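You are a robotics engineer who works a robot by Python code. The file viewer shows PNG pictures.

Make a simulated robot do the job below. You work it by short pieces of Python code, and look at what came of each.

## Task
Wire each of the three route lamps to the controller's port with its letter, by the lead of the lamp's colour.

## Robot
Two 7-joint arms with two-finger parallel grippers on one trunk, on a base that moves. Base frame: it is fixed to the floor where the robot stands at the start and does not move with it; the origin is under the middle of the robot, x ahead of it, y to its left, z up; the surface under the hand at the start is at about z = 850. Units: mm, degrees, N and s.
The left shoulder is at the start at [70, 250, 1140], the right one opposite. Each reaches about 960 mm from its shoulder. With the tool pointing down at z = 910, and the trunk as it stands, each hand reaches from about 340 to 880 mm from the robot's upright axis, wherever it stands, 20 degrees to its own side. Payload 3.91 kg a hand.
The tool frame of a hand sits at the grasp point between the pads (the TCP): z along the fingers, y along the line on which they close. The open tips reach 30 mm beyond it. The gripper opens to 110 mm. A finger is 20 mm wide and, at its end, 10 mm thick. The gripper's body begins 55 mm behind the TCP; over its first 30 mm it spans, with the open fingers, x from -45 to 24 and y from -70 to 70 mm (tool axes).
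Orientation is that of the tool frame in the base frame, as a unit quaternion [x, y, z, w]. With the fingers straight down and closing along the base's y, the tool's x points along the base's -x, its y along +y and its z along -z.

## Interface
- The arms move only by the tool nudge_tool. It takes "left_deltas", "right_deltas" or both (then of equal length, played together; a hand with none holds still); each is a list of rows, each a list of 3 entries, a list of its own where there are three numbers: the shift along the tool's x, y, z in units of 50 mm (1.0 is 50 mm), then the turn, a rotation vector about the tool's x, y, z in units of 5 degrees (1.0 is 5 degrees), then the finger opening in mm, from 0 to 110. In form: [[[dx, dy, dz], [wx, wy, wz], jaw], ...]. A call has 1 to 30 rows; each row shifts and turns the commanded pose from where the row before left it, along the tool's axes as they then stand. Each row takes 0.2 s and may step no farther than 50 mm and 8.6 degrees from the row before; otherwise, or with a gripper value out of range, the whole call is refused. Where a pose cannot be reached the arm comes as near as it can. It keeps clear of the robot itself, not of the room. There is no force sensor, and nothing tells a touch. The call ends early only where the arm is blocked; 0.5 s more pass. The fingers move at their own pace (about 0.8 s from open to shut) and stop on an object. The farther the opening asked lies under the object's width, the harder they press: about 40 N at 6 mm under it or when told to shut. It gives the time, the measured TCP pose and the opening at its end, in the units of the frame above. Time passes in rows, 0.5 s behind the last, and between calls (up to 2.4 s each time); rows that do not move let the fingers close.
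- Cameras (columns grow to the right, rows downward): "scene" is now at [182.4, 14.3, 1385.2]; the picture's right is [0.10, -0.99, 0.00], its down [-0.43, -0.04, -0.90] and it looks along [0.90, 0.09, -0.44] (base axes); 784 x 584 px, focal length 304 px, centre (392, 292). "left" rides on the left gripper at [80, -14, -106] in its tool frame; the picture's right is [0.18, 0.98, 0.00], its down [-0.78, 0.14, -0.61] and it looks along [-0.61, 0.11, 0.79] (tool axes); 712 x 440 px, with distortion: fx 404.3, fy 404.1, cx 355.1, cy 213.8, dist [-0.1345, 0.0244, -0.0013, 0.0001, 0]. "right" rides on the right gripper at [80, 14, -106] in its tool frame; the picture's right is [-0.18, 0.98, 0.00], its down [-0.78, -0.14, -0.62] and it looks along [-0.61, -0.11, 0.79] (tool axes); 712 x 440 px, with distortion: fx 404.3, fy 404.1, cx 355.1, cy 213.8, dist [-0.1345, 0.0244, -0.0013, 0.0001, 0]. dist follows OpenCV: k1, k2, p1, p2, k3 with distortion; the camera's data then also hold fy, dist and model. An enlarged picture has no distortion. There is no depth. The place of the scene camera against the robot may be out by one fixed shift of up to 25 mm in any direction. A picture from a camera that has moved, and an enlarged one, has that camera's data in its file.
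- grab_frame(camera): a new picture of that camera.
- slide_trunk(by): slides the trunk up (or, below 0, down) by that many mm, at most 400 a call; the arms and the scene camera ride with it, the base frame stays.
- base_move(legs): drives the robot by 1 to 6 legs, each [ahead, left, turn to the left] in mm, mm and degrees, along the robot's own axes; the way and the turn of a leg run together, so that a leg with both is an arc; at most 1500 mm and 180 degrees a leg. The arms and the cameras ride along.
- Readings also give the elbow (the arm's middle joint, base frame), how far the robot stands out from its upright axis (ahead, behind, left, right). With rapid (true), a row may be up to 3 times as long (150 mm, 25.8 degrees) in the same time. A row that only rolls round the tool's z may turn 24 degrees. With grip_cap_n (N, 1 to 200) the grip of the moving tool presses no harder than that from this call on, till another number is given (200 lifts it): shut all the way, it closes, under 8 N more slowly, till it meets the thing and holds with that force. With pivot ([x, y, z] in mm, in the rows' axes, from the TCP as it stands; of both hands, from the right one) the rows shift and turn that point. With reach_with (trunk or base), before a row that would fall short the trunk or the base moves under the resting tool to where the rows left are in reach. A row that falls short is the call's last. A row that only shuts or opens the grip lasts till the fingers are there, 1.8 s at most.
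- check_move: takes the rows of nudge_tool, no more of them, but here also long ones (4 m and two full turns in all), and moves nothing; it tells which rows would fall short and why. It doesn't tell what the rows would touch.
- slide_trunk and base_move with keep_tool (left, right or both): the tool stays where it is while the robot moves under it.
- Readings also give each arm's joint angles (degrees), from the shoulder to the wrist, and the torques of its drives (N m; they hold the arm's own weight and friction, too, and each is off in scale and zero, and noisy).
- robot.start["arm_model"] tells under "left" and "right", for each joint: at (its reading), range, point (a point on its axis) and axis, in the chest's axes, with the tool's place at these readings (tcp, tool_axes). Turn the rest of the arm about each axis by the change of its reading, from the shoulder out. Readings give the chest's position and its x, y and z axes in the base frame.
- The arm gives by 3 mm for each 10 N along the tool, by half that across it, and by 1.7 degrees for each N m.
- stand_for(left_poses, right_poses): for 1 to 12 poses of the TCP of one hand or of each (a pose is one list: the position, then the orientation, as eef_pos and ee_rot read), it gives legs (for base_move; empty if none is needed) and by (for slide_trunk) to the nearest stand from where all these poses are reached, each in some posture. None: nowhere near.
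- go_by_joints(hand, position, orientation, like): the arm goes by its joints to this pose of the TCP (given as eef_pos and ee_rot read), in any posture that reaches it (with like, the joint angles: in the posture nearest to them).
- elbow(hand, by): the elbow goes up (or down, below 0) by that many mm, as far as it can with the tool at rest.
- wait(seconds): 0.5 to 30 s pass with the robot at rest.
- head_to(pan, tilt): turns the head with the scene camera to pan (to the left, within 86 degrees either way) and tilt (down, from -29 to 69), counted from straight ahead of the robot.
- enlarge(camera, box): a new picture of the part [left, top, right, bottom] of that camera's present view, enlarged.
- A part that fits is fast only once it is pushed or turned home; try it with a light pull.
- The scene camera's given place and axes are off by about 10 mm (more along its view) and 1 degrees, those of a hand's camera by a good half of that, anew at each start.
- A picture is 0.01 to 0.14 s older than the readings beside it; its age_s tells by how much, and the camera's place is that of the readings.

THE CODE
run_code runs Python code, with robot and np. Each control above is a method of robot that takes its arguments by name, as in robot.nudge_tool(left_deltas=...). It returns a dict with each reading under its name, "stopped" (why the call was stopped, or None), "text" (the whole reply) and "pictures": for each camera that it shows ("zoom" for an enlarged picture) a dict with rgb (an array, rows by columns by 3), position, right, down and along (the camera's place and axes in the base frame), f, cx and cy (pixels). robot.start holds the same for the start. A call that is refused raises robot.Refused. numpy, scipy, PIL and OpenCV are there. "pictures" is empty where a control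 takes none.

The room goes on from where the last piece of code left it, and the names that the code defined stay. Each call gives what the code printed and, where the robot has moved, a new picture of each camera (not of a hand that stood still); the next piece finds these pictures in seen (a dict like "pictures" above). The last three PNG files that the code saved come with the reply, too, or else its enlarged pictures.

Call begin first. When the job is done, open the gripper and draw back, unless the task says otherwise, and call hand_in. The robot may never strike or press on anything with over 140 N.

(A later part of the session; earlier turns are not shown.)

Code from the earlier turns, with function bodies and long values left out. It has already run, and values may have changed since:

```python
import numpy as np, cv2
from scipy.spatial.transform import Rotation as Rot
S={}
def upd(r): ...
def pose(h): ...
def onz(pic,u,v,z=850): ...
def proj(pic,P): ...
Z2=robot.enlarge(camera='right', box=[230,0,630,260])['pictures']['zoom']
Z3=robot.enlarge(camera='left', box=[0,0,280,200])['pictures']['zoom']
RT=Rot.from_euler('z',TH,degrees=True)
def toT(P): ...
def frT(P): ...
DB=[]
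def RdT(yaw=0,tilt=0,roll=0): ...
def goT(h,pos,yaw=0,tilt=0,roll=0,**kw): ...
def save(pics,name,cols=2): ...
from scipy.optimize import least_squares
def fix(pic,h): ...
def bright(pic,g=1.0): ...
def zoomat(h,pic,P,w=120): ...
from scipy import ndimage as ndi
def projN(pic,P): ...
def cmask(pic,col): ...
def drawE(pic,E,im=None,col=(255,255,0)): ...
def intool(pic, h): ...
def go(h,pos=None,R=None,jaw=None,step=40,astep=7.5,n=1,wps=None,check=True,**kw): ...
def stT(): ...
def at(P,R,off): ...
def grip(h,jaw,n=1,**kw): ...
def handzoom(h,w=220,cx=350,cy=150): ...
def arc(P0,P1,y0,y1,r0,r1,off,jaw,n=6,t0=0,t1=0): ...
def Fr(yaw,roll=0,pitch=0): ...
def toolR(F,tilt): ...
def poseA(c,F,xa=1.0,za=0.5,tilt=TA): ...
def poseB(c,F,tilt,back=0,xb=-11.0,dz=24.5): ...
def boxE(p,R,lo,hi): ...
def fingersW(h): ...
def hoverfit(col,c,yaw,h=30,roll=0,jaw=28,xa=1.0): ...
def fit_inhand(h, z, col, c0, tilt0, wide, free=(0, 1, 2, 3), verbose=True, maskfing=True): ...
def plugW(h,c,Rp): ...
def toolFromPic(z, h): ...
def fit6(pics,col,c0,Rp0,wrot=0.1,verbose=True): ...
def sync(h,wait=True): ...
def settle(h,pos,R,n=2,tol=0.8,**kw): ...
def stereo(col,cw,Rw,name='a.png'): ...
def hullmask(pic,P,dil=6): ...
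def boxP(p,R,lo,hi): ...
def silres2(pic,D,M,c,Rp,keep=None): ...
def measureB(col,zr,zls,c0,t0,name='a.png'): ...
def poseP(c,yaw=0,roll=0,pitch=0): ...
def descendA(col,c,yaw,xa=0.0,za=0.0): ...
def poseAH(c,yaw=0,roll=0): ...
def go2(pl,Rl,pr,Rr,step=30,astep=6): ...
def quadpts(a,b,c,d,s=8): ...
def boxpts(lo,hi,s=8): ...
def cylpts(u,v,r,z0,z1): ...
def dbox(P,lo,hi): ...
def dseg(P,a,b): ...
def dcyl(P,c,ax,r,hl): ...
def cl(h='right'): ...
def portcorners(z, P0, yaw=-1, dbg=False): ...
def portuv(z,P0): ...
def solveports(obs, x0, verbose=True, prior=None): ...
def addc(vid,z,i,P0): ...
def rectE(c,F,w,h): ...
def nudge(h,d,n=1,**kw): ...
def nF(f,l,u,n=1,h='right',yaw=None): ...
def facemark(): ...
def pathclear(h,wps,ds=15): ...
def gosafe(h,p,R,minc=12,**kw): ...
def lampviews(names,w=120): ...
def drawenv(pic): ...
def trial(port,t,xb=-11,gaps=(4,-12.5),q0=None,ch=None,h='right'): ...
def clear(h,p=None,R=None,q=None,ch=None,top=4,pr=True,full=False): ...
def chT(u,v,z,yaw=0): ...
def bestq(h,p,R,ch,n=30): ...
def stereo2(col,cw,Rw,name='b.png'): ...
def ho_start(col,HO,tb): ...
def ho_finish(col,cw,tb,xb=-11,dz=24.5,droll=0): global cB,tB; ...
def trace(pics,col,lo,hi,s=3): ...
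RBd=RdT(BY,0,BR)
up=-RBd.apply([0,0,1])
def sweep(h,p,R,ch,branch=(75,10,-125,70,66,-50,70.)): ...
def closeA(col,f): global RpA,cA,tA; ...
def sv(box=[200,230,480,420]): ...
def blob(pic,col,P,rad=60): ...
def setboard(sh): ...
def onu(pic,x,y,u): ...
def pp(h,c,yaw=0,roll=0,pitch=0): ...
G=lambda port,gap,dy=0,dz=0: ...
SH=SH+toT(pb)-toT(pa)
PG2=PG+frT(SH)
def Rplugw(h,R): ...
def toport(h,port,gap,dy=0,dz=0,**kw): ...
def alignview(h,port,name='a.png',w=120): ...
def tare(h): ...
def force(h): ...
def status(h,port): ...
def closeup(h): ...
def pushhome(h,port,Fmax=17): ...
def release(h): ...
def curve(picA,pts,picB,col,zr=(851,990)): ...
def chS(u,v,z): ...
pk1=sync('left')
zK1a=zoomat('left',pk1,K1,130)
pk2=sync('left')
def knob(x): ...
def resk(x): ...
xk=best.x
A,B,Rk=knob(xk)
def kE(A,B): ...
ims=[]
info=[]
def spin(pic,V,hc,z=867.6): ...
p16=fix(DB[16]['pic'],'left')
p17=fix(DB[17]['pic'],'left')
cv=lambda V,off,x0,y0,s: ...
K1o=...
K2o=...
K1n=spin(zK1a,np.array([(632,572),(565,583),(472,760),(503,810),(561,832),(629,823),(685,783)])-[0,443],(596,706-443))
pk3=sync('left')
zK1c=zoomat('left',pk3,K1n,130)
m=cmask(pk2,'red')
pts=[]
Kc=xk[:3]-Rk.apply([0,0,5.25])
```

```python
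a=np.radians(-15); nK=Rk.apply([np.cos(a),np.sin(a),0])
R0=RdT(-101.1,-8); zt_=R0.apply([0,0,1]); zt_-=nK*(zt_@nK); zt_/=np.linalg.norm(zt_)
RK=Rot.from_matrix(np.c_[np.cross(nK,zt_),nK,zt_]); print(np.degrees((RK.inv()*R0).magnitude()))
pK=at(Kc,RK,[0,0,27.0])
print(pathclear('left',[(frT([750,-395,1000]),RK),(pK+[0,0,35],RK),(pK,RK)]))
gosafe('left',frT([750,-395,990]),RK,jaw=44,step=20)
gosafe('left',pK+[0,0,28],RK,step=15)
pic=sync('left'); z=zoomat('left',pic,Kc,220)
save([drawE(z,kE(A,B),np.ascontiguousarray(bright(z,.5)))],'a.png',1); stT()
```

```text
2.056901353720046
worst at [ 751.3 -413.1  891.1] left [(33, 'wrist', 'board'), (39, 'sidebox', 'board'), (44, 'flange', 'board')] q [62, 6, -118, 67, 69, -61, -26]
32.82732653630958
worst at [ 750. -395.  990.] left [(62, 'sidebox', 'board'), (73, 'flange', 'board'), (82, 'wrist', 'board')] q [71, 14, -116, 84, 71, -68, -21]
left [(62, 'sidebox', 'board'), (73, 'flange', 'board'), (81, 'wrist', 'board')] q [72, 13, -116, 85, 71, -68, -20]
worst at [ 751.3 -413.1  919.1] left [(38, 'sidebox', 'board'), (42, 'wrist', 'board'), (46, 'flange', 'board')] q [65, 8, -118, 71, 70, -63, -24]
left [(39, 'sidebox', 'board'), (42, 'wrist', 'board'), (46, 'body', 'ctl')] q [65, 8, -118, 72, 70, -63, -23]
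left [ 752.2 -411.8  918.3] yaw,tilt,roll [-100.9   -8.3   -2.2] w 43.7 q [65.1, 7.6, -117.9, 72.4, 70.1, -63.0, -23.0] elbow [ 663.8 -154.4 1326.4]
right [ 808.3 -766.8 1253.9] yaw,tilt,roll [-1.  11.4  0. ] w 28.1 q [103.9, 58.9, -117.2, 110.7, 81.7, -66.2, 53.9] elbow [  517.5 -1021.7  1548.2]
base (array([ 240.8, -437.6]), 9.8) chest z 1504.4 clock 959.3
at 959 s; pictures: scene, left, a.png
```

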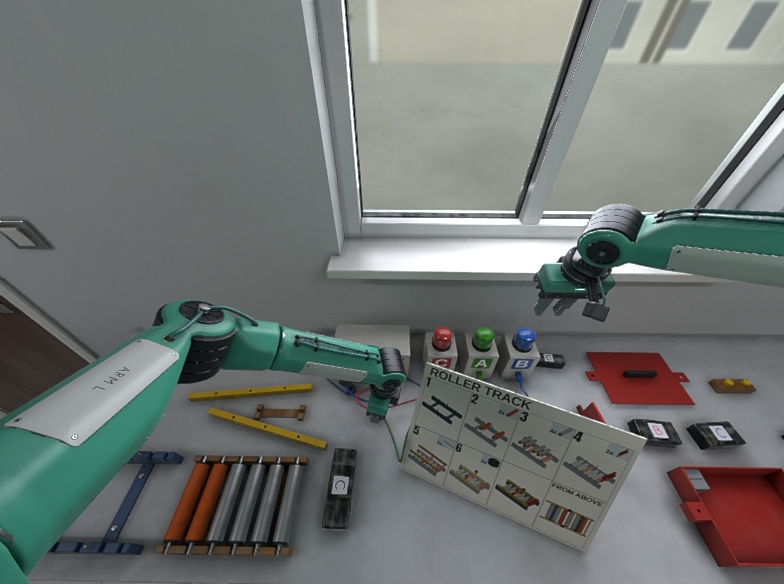

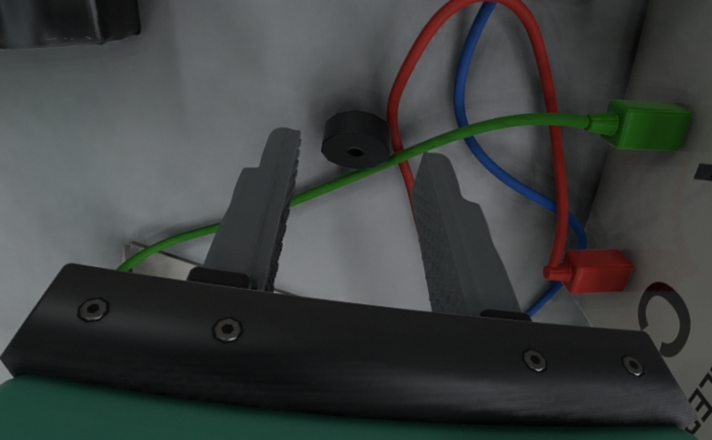

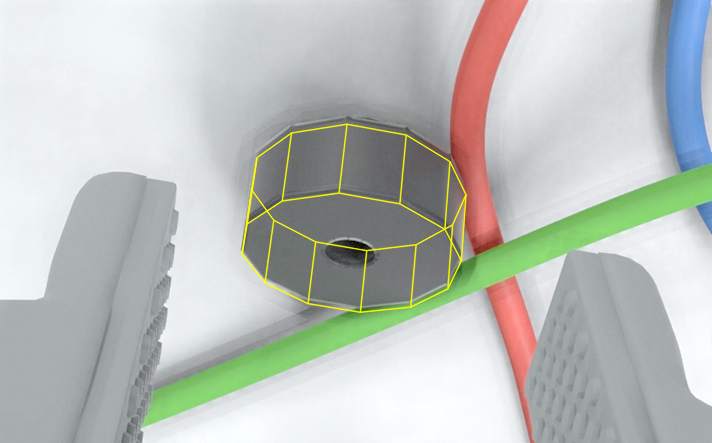

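```python
pK2=pK+RK.apply([2.5,0,0])
go('left',pK2+[0,0,12],RK,jaw=37,step=8)
print(settle('left',pK2,RK,step=4))
pic=sync('left'); z=zoomat('left',pic,Kc,220)
save([drawE(z,kE(A,B),np.ascontiguousarray(bright(z,.5)))],'a.png',1); save([sv([345,385,405,430])],'b.png',1)
```

```text
[-0.4 -0.1  0.1]
at 963 s; pictures: scene, left, a.png, b.png
```

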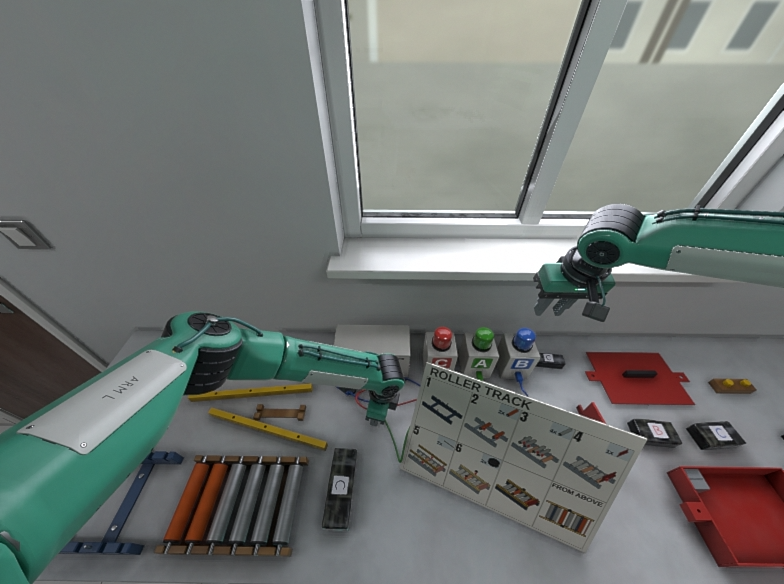

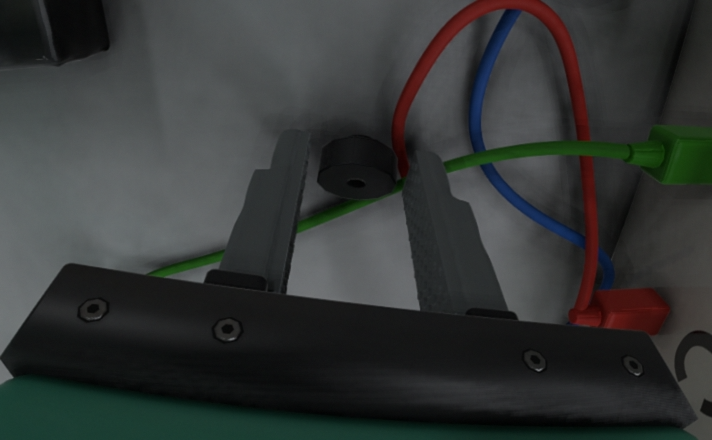

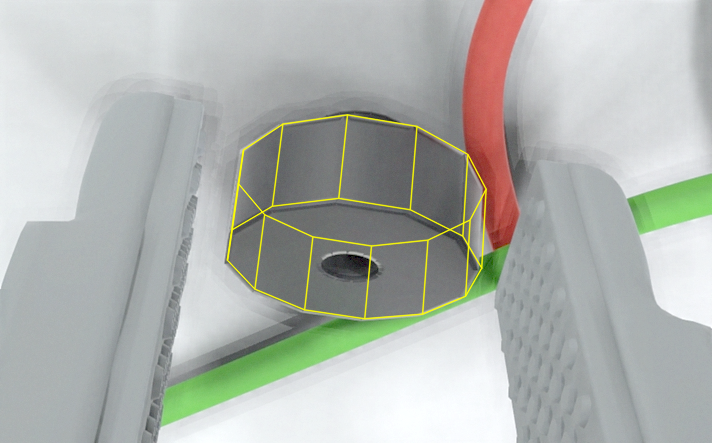

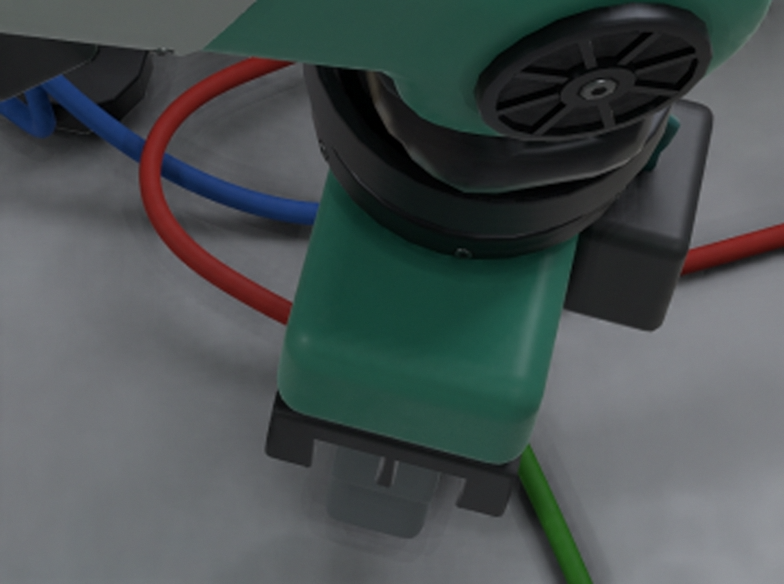

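```python
w=grip('left',0,3,grip_cap_n=10); print(w)
z0=handzoom('left',220,355,170)
if 27<w<30.2:
    nudge('left',frT([0,3,14]),n=4); upd(robot.wait(seconds=.5))
z1=handzoom('left',220,355,170)
save([bright(z0,.5),bright(z1,.5)],'a.png'); print(S['left_width'])
```

```text
28.2
28.2
at 966 s; pictures: scene, left, a.png
```

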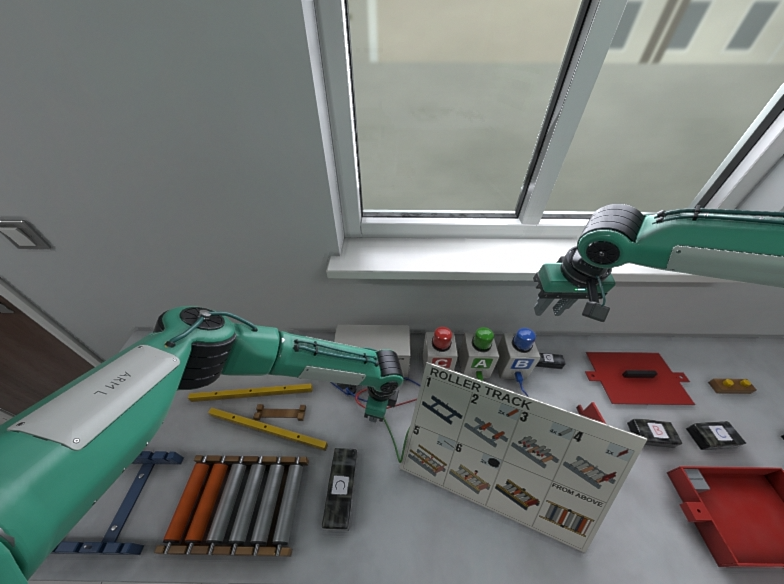

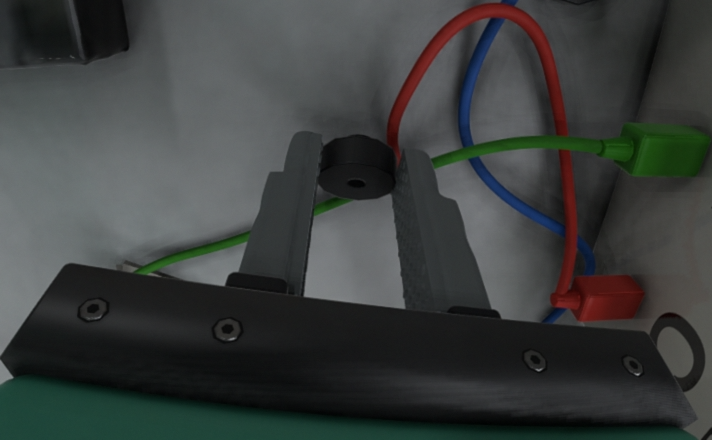

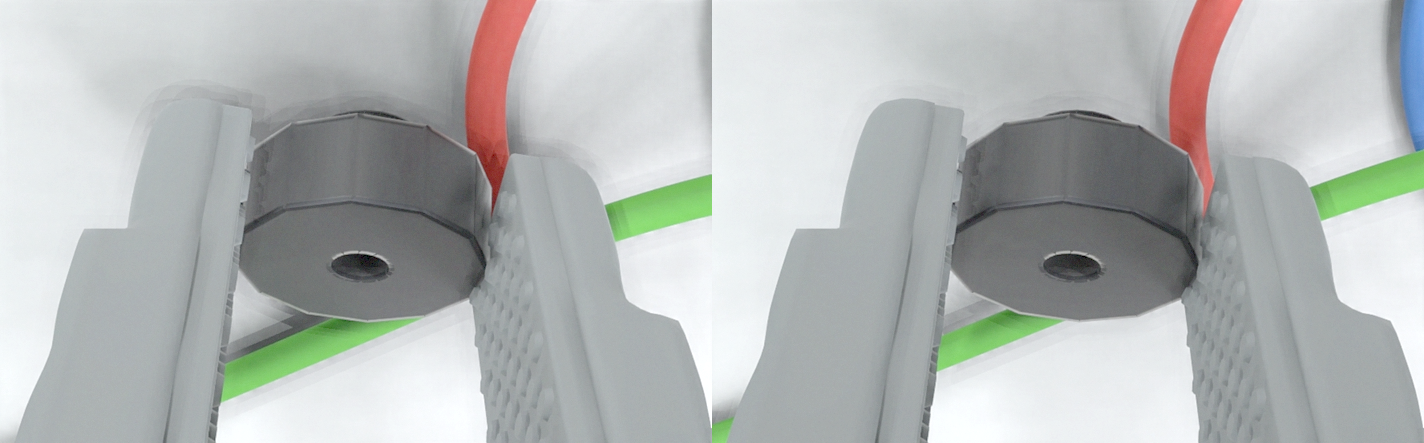

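```python
zt=intool(z1,'left')
tp=[(291,211),(357,201),(427,214),(484,265),(368,320),(307,312)]; lw=[(295,122),(358,113),(429,126),(475,152)]; hc=(362,266)
ct0=RK.inv().apply(xk[:3]-pK2); Rt0=RK.inv()*Rk
def kn(x):
    R=Rot.from_rotvec(np.radians(x[3:6]))*Rt0; c=ct0+x[:3]; a=np.arange(12)*np.pi/6; ring=np.c_[np.cos(a),np.sin(a),0*a]*15
    return c+R.apply(ring),c+R.apply(ring-[0,0,10.5]),R,c
def rr(x):
    A_,B_,R,c=kn(x); r=[]
    for pts,P in((tp,A_),(lw,B_)):
        uv=projN(zt,P)
        for p in pts: d=uv-p; r+=list(d[np.argmin(np.linalg.norm(d,axis=1))])
    return np.r_[r,projN(zt,[c])[0]-hc,x[:3]*1.5,x[3:]*.7]
s=least_squares(rr,np.zeros(6)+.01,loss='soft_l1',f_scale=2); print(s.x,np.sqrt(np.mean(s.fun**2)))
A_,B_,Rkt,ckt=kn(s.x); print(ckt)
save([drawE(zt,kE(A_,B_),np.ascontiguousarray(bright(zt,.5)))],'b.png',1)
sync('left'); p,R=pose('left'); gosafe('left',p+frT([-10,40,50]),R,step=12)
gosafe('left',frT([730,-290,1010]),RdT(-90,15),step=15)
goT('right',[730,-730,1270],35,0,15,step=25)
go('right',PG2+up*70,RBd,jaw=30,step=20)
pic=sync('right'); save([drawenv(pic)],'a.png',1); stT()
```

```text
[-0.1  0.4  0.1  4.7 -0.5  1. ] 2.2564683653640123
[-5.2  0.4 22.5]
worst at [ 750.9 -397.8  919.8] left [(48, 'body', 'ctl'), (52, 'sidebox', 'board'), (56, 'wrist', 'board')] q [65, 10, -117, 74, 70, -63, -24]
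left [(70, 'body', 'ctl'), (84, 'sidebox', 'board'), (94, 'flange', 'board')] q [69, 16, -118, 84, 69, -64, -21]
worst at [ 739.9 -354.9  965. ] left [(77, 'body', 'ctl'), (98, 'fingers', 'bars'), (103, 'sidebox', 'board')] q [69, 19, -117, 87, 69, -61, -21]
left [(110, 'fingers', 'bars'), (118, 'body', 'ctl'), (121, 'fingers', 'ctl')] q [69, 40, -112, 100, 71, -46, -23]
left [ 730.5 -289.2 1011.3] yaw,tilt,roll [-90.1  15.2   0.3] w 28.1 q [69.0, 39.8, -111.5, 100.3, 71.0, -45.8, -23.0] elbow [ 602.    51.5 1386.6]
right [ 716.4 -729.9 1181.7] yaw,tilt,roll [67.4 -0.2 29.3] w 29.9 q [89.9, 53.9, -113.9, 100.3, 113.1, -78.9, -28.8] elbow [  555.2 -1000.2  1498.6]
base (array([ 240.8, -437.6]), 9.8) chest z 1507.2 clock 975.2
at 975 s; pictures: scene, right, left, b.png, a.png
```

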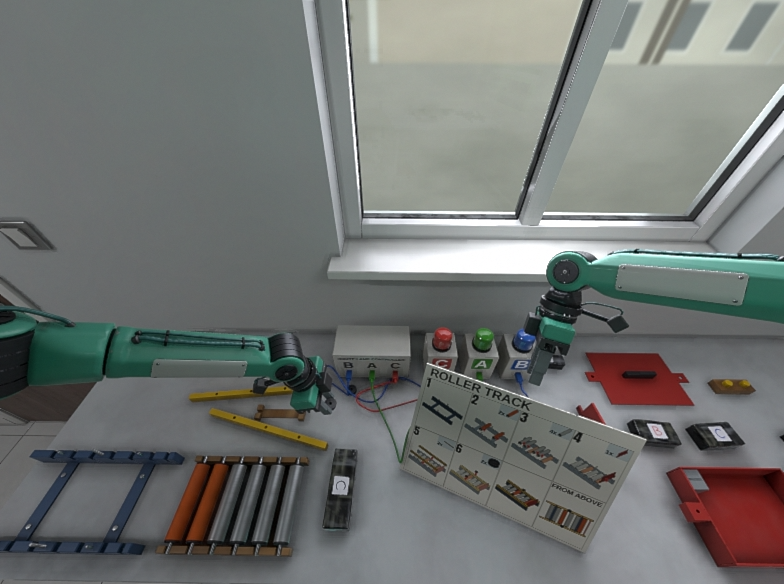

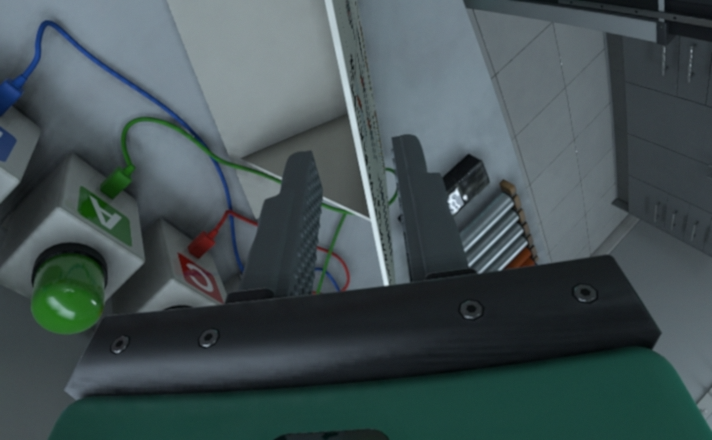

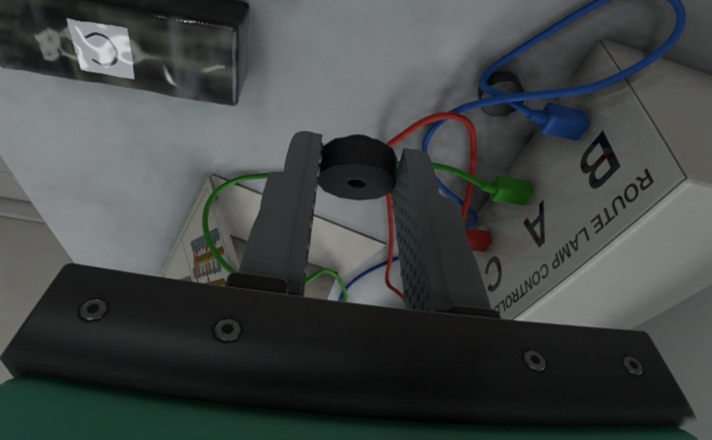

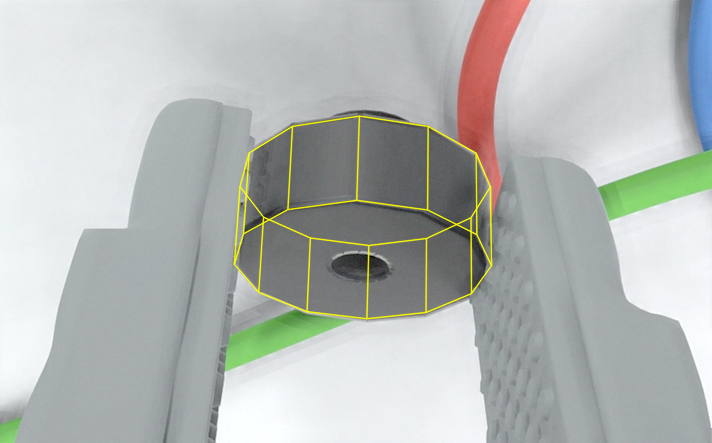

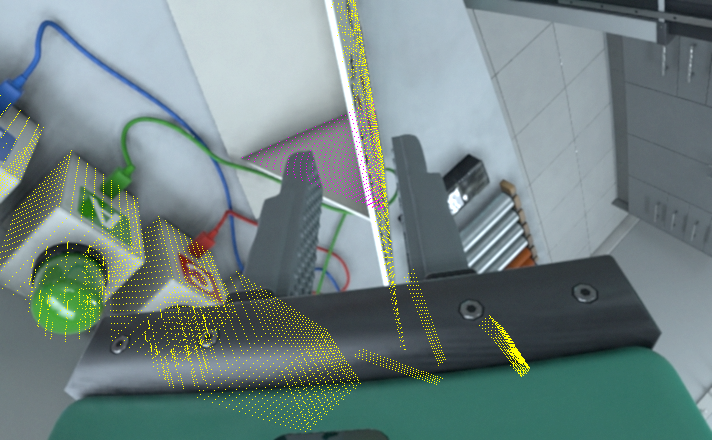

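```python
s0=sv([320,350,440,480]); l0=bright(sync('left'),.7)
go('right',PG2+up*30,RBd,jaw=26,step=15)
print(settle('right',PG2+RBd.apply([0,-1,0]),RBd,step=8))
print(grip('right',0,3,grip_cap_n=25))
sync('right'); pa=pose('right')[0].copy(); tare('right')
nudge('right',frT(-SH*0.55),n=8); upd(robot.wait(seconds=1))
s1=sv([320,350,440,480]); l1=bright(sync('left'),.7)
sync('right'); print('moved',toT(pose('right')[0])-toT(pa))
save([s0,s1],'a.png'); save([l0,l1],'b.png')
```

```text
[ 0.5  0.1 -0.7]
2.6
moved [15.4 12.6 -0.5]
at 987 s; pictures: scene, right, a.png, b.png
```

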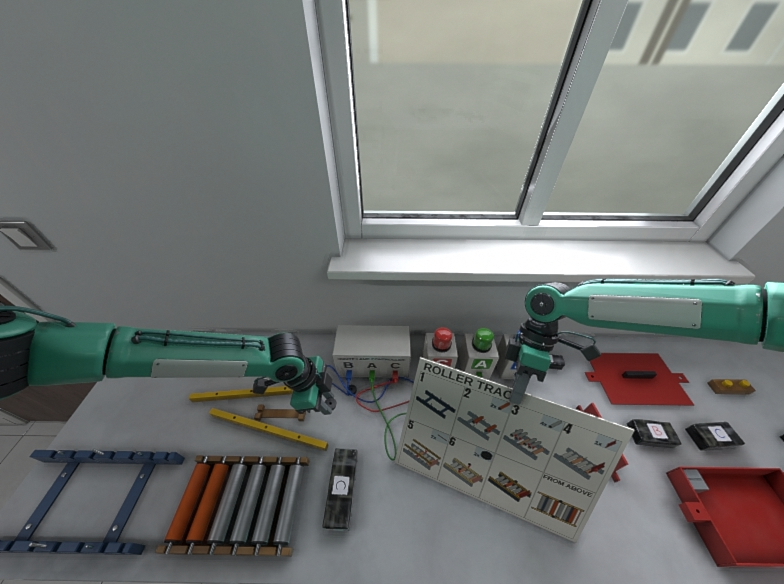

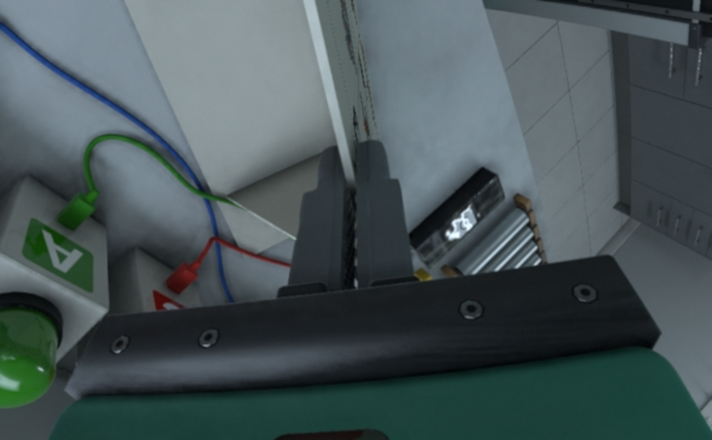

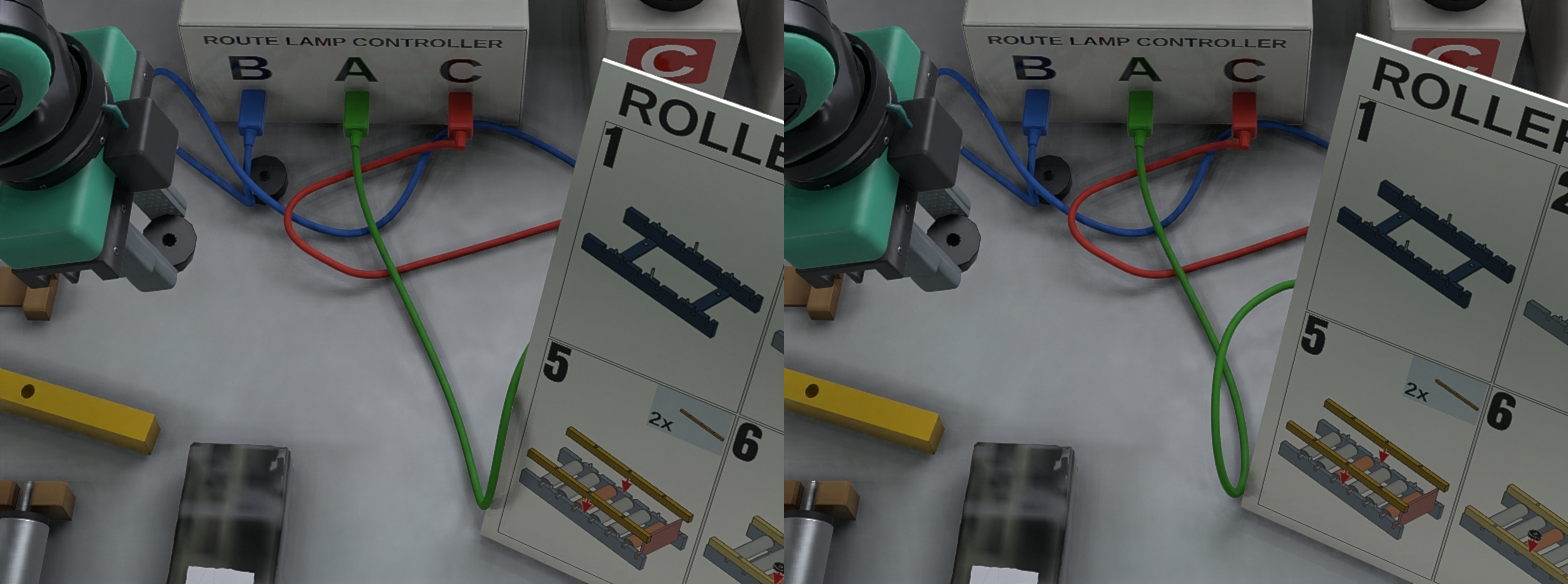

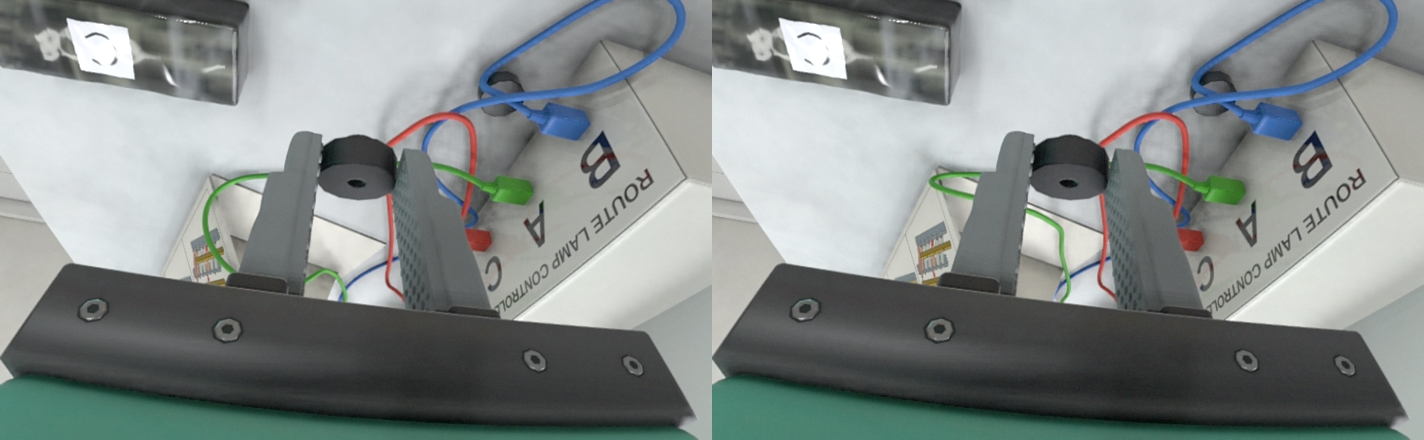

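```python
rem=-(SH+toT(pose('right')[0])-toT(pa)); rem[2]=0; print(rem)
nudge('right',frT(rem),n=7); upd(robot.wait(seconds=1)); sync('right'); pb=pose('right')[0].copy()
SH=SH+toT(pb)-toT(pa); SH[2]=0; print('SH',SH)
grip('right',26,2,grip_cap_n=200); upd(robot.wait(seconds=.5))
nudge('right',up*70,n=5); setboard((0,0))
pic=sync('right'); i0=drawenv(pic)
nudge('right',up*70,n=4); goT('right',[760,-700,1330],10,7,0,step=25)
upd(robot.wait(seconds=2))
save([i0,bright(sync('left'),.7)],'a.png'); save([sv([320,350,440,480])],'b.png',1); stT()
```

```text
[11.7 14.1  0. ]
SH [0.7 0.3 0. ]
left [ 729.3 -290.2 1008.1] yaw,tilt,roll [-89.9  15.2   0.4] w 28.1 q [69.9, 39.8, -112.3, 100.6, 71.3, -45.5, -22.7] elbow [ 605.7   54.2 1388.1]
right [ 757.5 -697.8 1331.1] yaw,tilt,roll [10.1  6.8 -0.2] w 25.6 q [113.0, 55.0, -115.3, 118.7, 93.0, -74.1, 51.0] elbow [  531.1 -1004.9  1590.3]
base (array([ 240.8, -437.6]), 9.8) chest z 1503.4 clock 999.3
at 999 s; pictures: scene, right, a.png, b.png
```

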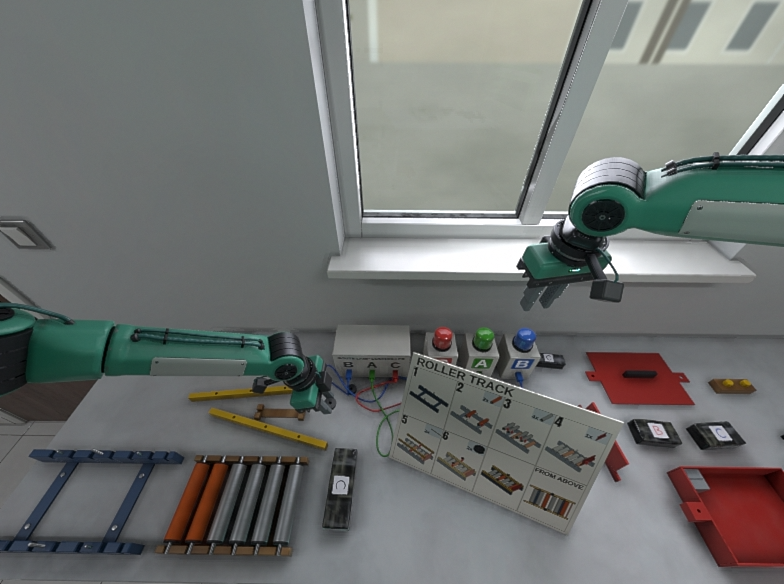

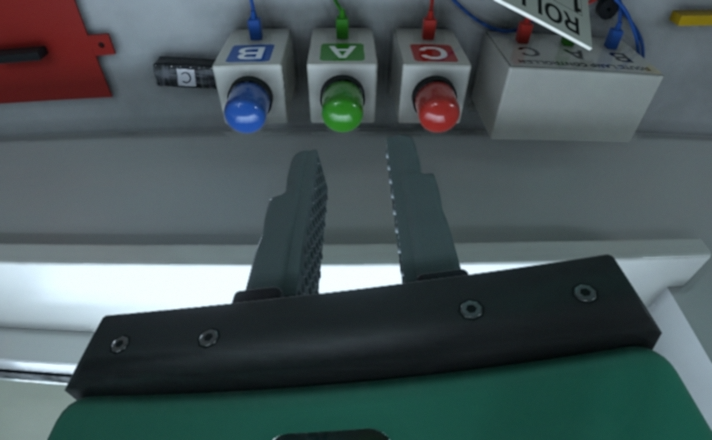

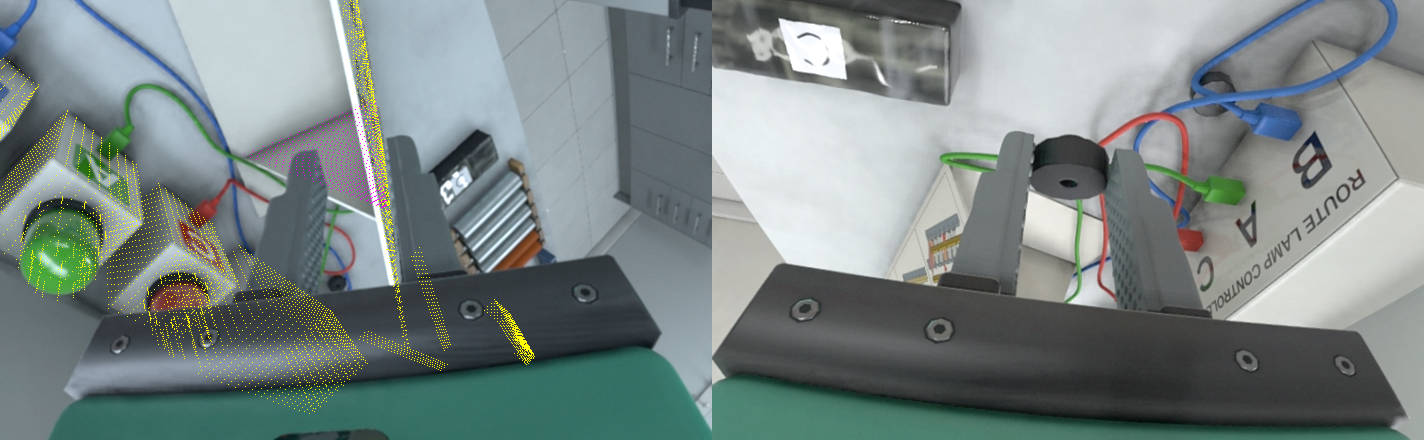

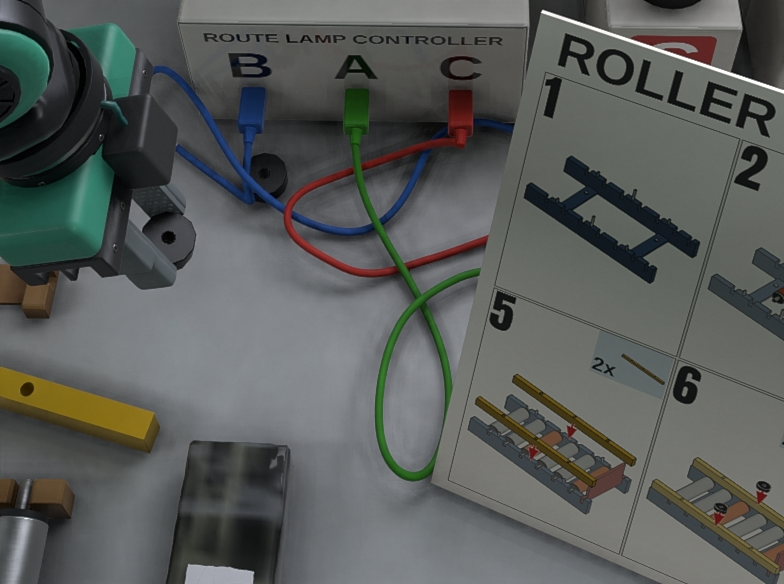

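```python
plc=sync('left')
m=cmask(pk1,'blue'); 
pts=[(385,118),(400,90),(420,68),(445,52),(470,42),(500,32),(530,22),(560,10)]
def snapto(m,p):
    D=ndi.distance_transform_edt(m); x,y=p; w=D[max(0,y-7):y+8,x-3:x+4]; j,i=np.unravel_index(w.argmax(),w.shape); return (x-3+i+.5,max(0,y-7)+j+.5)
curve(pk1,[snapto(m,p) for p in pts],pk3,'blue',zr=(851,980))
print(); curve(pk1,[snapto(m,p) for p in pts],plc,'blue',zr=(851,980))
Rkt_=Rot.from_rotvec(np.radians([2.5,-0.5,0.5]))*Rt0
RP=Rot.from_euler('z',np.degrees(xk[5])+20.4,degrees=True)*Rkt_.inv()
print(np.degrees(xk[5]),(RT.inv()*RP*Rot.from_quat([0,1,0,0]).inv()).as_euler('ZXY',degrees=True))
KP=frT([739,-379,867.6]); pP=at(KP,RP,ckt)
print('corners'); 
for q in([10,24,30],[10,-24,30],[-10,24,30],[24,70,-55],[24,-70,-55],[94,-14,-106],[-46,0,-66]): print(q,toT(pP+RP.apply(q)))
pathclear('left',[(pP+[0,0,60],RP),(pP,RP)])
```

```text
(np.float64(386.5), np.float64(111.5)) [[796.0, -374.0, 862.0], [793.0, -367.0, 878.0], [778.0, -330.0, 968.0], [777.0, -326.0, 978.0]]
(np.float64(397.5), np.float64(92.5)) [[799.0, -358.0, 866.0], [787.0, -334.0, 934.0]]
(np.float64(423.5), np.float64(67.5)) [[805.0, -332.0, 890.0]]
(np.float64(442.5), np.float64(50.5)) [[818.0, -326.0, 870.0]]
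(np.float64(467.5), np.float64(43.5)) [[831.0, -318.0, 872.0]]
(np.float64(502.5), np.float64(32.5)) [[843.0, -306.0, 887.0]]
(np.float64(532.5), np.float64(23.5)) [[857.0, -297.0, 888.0]]
(np.float64(563.5), np.float64(10.5)) [[887.0, -289.0, 858.0], [881.0, -288.0, 869.0]]

(np.float64(386.5), np.float64(111.5)) [[797.0, -376.0, 856.0], [781.0, -337.0, 952.0]]
(np.float64(397.5), np.float64(92.5)) [[780.0, -320.0, 972.0]]
(np.float64(423.5), np.float64(67.5)) [[809.0, -337.0, 873.0]]
(np.float64(442.5), np.float64(50.5)) [[816.0, -324.0, 880.0]]
(np.float64(467.5), np.float64(43.5)) [[824.0, -314.0, 894.0]]
(np.float64(502.5), np.float64(32.5)) [[840.0, -304.0, 894.0], [828.0, -300.0, 926.0]]
(np.float64(532.5), np.float64(23.5)) [[852.0, -296.0, 898.0], [835.0, -291.0, 936.0]]
(np.float64(563.5), np.float64(10.5)) [[866.0, -286.0, 897.0], [833.0, -281.0, 962.0]]
13.16803829155658 [-79.8   1.9 -29.2]
corners
[10, 24, 30] [ 760.9 -365.3  854.5]
[10, -24, 30] [ 713.7 -373.8  852.8]
[-10, 24, 30] [ 763.7 -382.5  864.2]
[24, 70, -55] [ 794.4 -304.7  923.3]
[24, -70, -55] [ 656.7 -329.5  918.6]
[94, -14, -106] [ 696.2 -235.   930.8]
[-46, 0, -66] [ 734.  -372.2  964.7]
worst at [ 735.3 -363.9  884.7] left [(51, 'cam', 'bars'), (72, 'body', 'ctl'), (72, 'body', 'bars')] q [54, 29, -109, 80, 67, -23, -19]
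at 1000 s; pictures: scene
```

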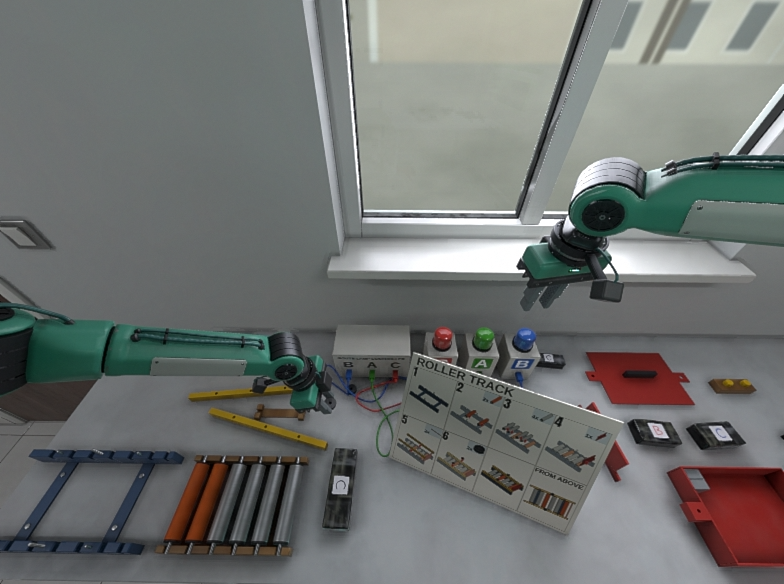

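```python
RP2=RdT(-79.8,26.5,1.0)
print('nut axis',RT.inv().apply((RP2*Rkt_).apply([0,0,1])))
pP=at(KP+[0,0,0.8],RP2,ckt)
for q in([10,24,30],[10,-24,30]): print(toT(pP+RP2.apply(q)))
gosafe('left',pP+frT([0,10,70]),RP2,step=15)
print(settle('left',pP+[0,0,8],RP2,step=10))
i0=bright(sync('left'),.6)
p,R=pose('left'); nudge('left',pP-p,n=5); pic=sync('left'); p,R=pose('left'); print('top centre',toT(p+R.apply(ckt)))
save([i0,bright(pic,.6),bright(handzoom('left',220,355,150),.5)],'a.png')
```

```text
nut axis [ 0. -0.  1.]
[ 760.6 -364.7  855.3]
[ 713.4 -373.2  854.5]
worst at [ 735.7 -354.7  956.2] left [(81, 'body', 'ctl'), (85, 'fingers', 'board'), (110, 'fingers', 'bars')] q [60, 34, -108, 92, 65, -33, -13]
left [(81, 'body', 'ctl'), (85, 'fingers', 'board'), (110, 'fingers', 'bars')] q [60, 34, -107, 93, 64, -34, -13]
[-0.5 -0.1  1.6]
top centre [ 739.6 -378.6  868.4]
at 1007 s; pictures: scene, left, a.png
```

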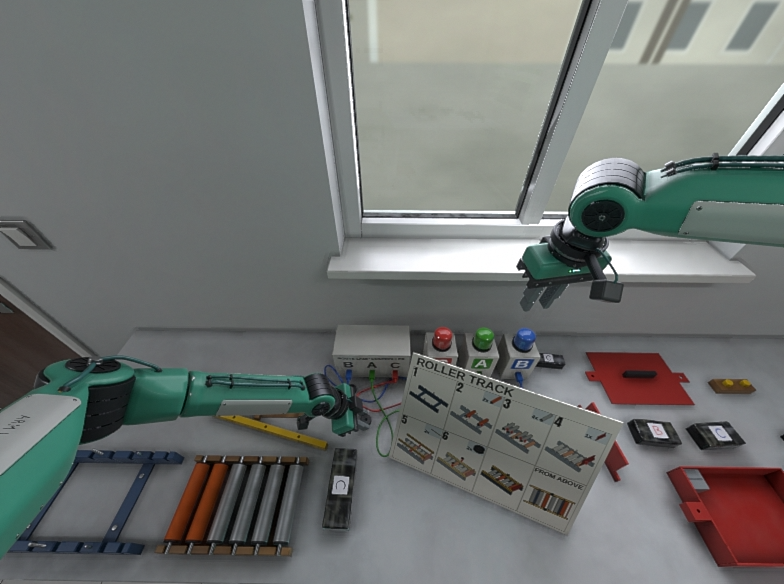

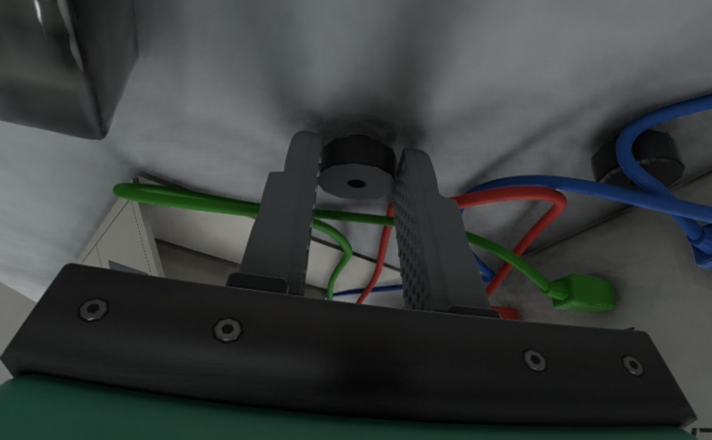

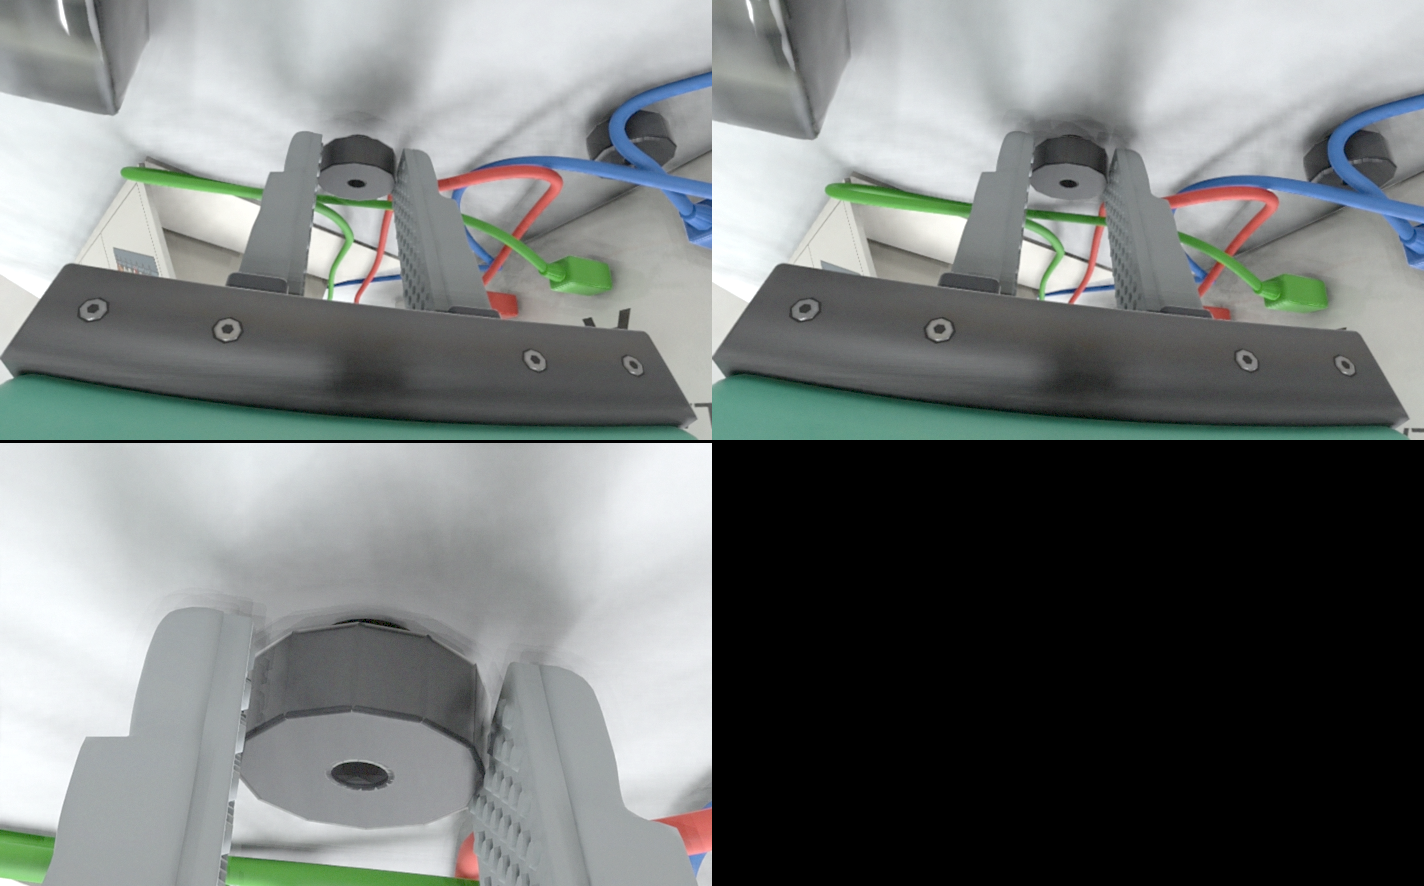

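```python
nudge('left',[0,0,-0.9]); upd(robot.wait(seconds=.5))
grip('left',33,1); grip('left',37,2,grip_cap_n=200); upd(robot.wait(seconds=.5))
i0=bright(handzoom('left',220,355,150),.5)
nudge('left',frT([0,4,25]),n=5); nudge('left',frT([0,15,50]),n=3)
sync('left'); gosafe('left',frT([740,-345,1000]),RdT(-80,5),jaw=60,step=15)
pic=sync('left'); zK2=zoomat('left',pic,KP,120)
a=np.radians(3.6+30*np.arange(12)); ring=np.c_[np.cos(a),np.sin(a),0*a]*15
save([i0,drawE(zK2,kE(KP+ring,KP+ring-[0,0,10.5]),np.ascontiguousarray(bright(zK2,.5))),bright(zK2,.5),bright(pic,.7)],'a.png')
save([sv([320,350,440,480])],'b.png',1)
```

```text
worst at [ 737.  -346.6  970.5] left [(86, 'body', 'ctl'), (95, 'fingers', 'board'), (109, 'fingers', 'bars')] q [62, 34, -108, 94, 64, -39, -10]
left [(103, 'sidebox', 'board'), (107, 'body', 'ctl'), (108, 'fingers', 'board')] q [69, 29, -111, 96, 65, -58, -2]
at 1015 s; pictures: scene, left, a.png, b.png
```

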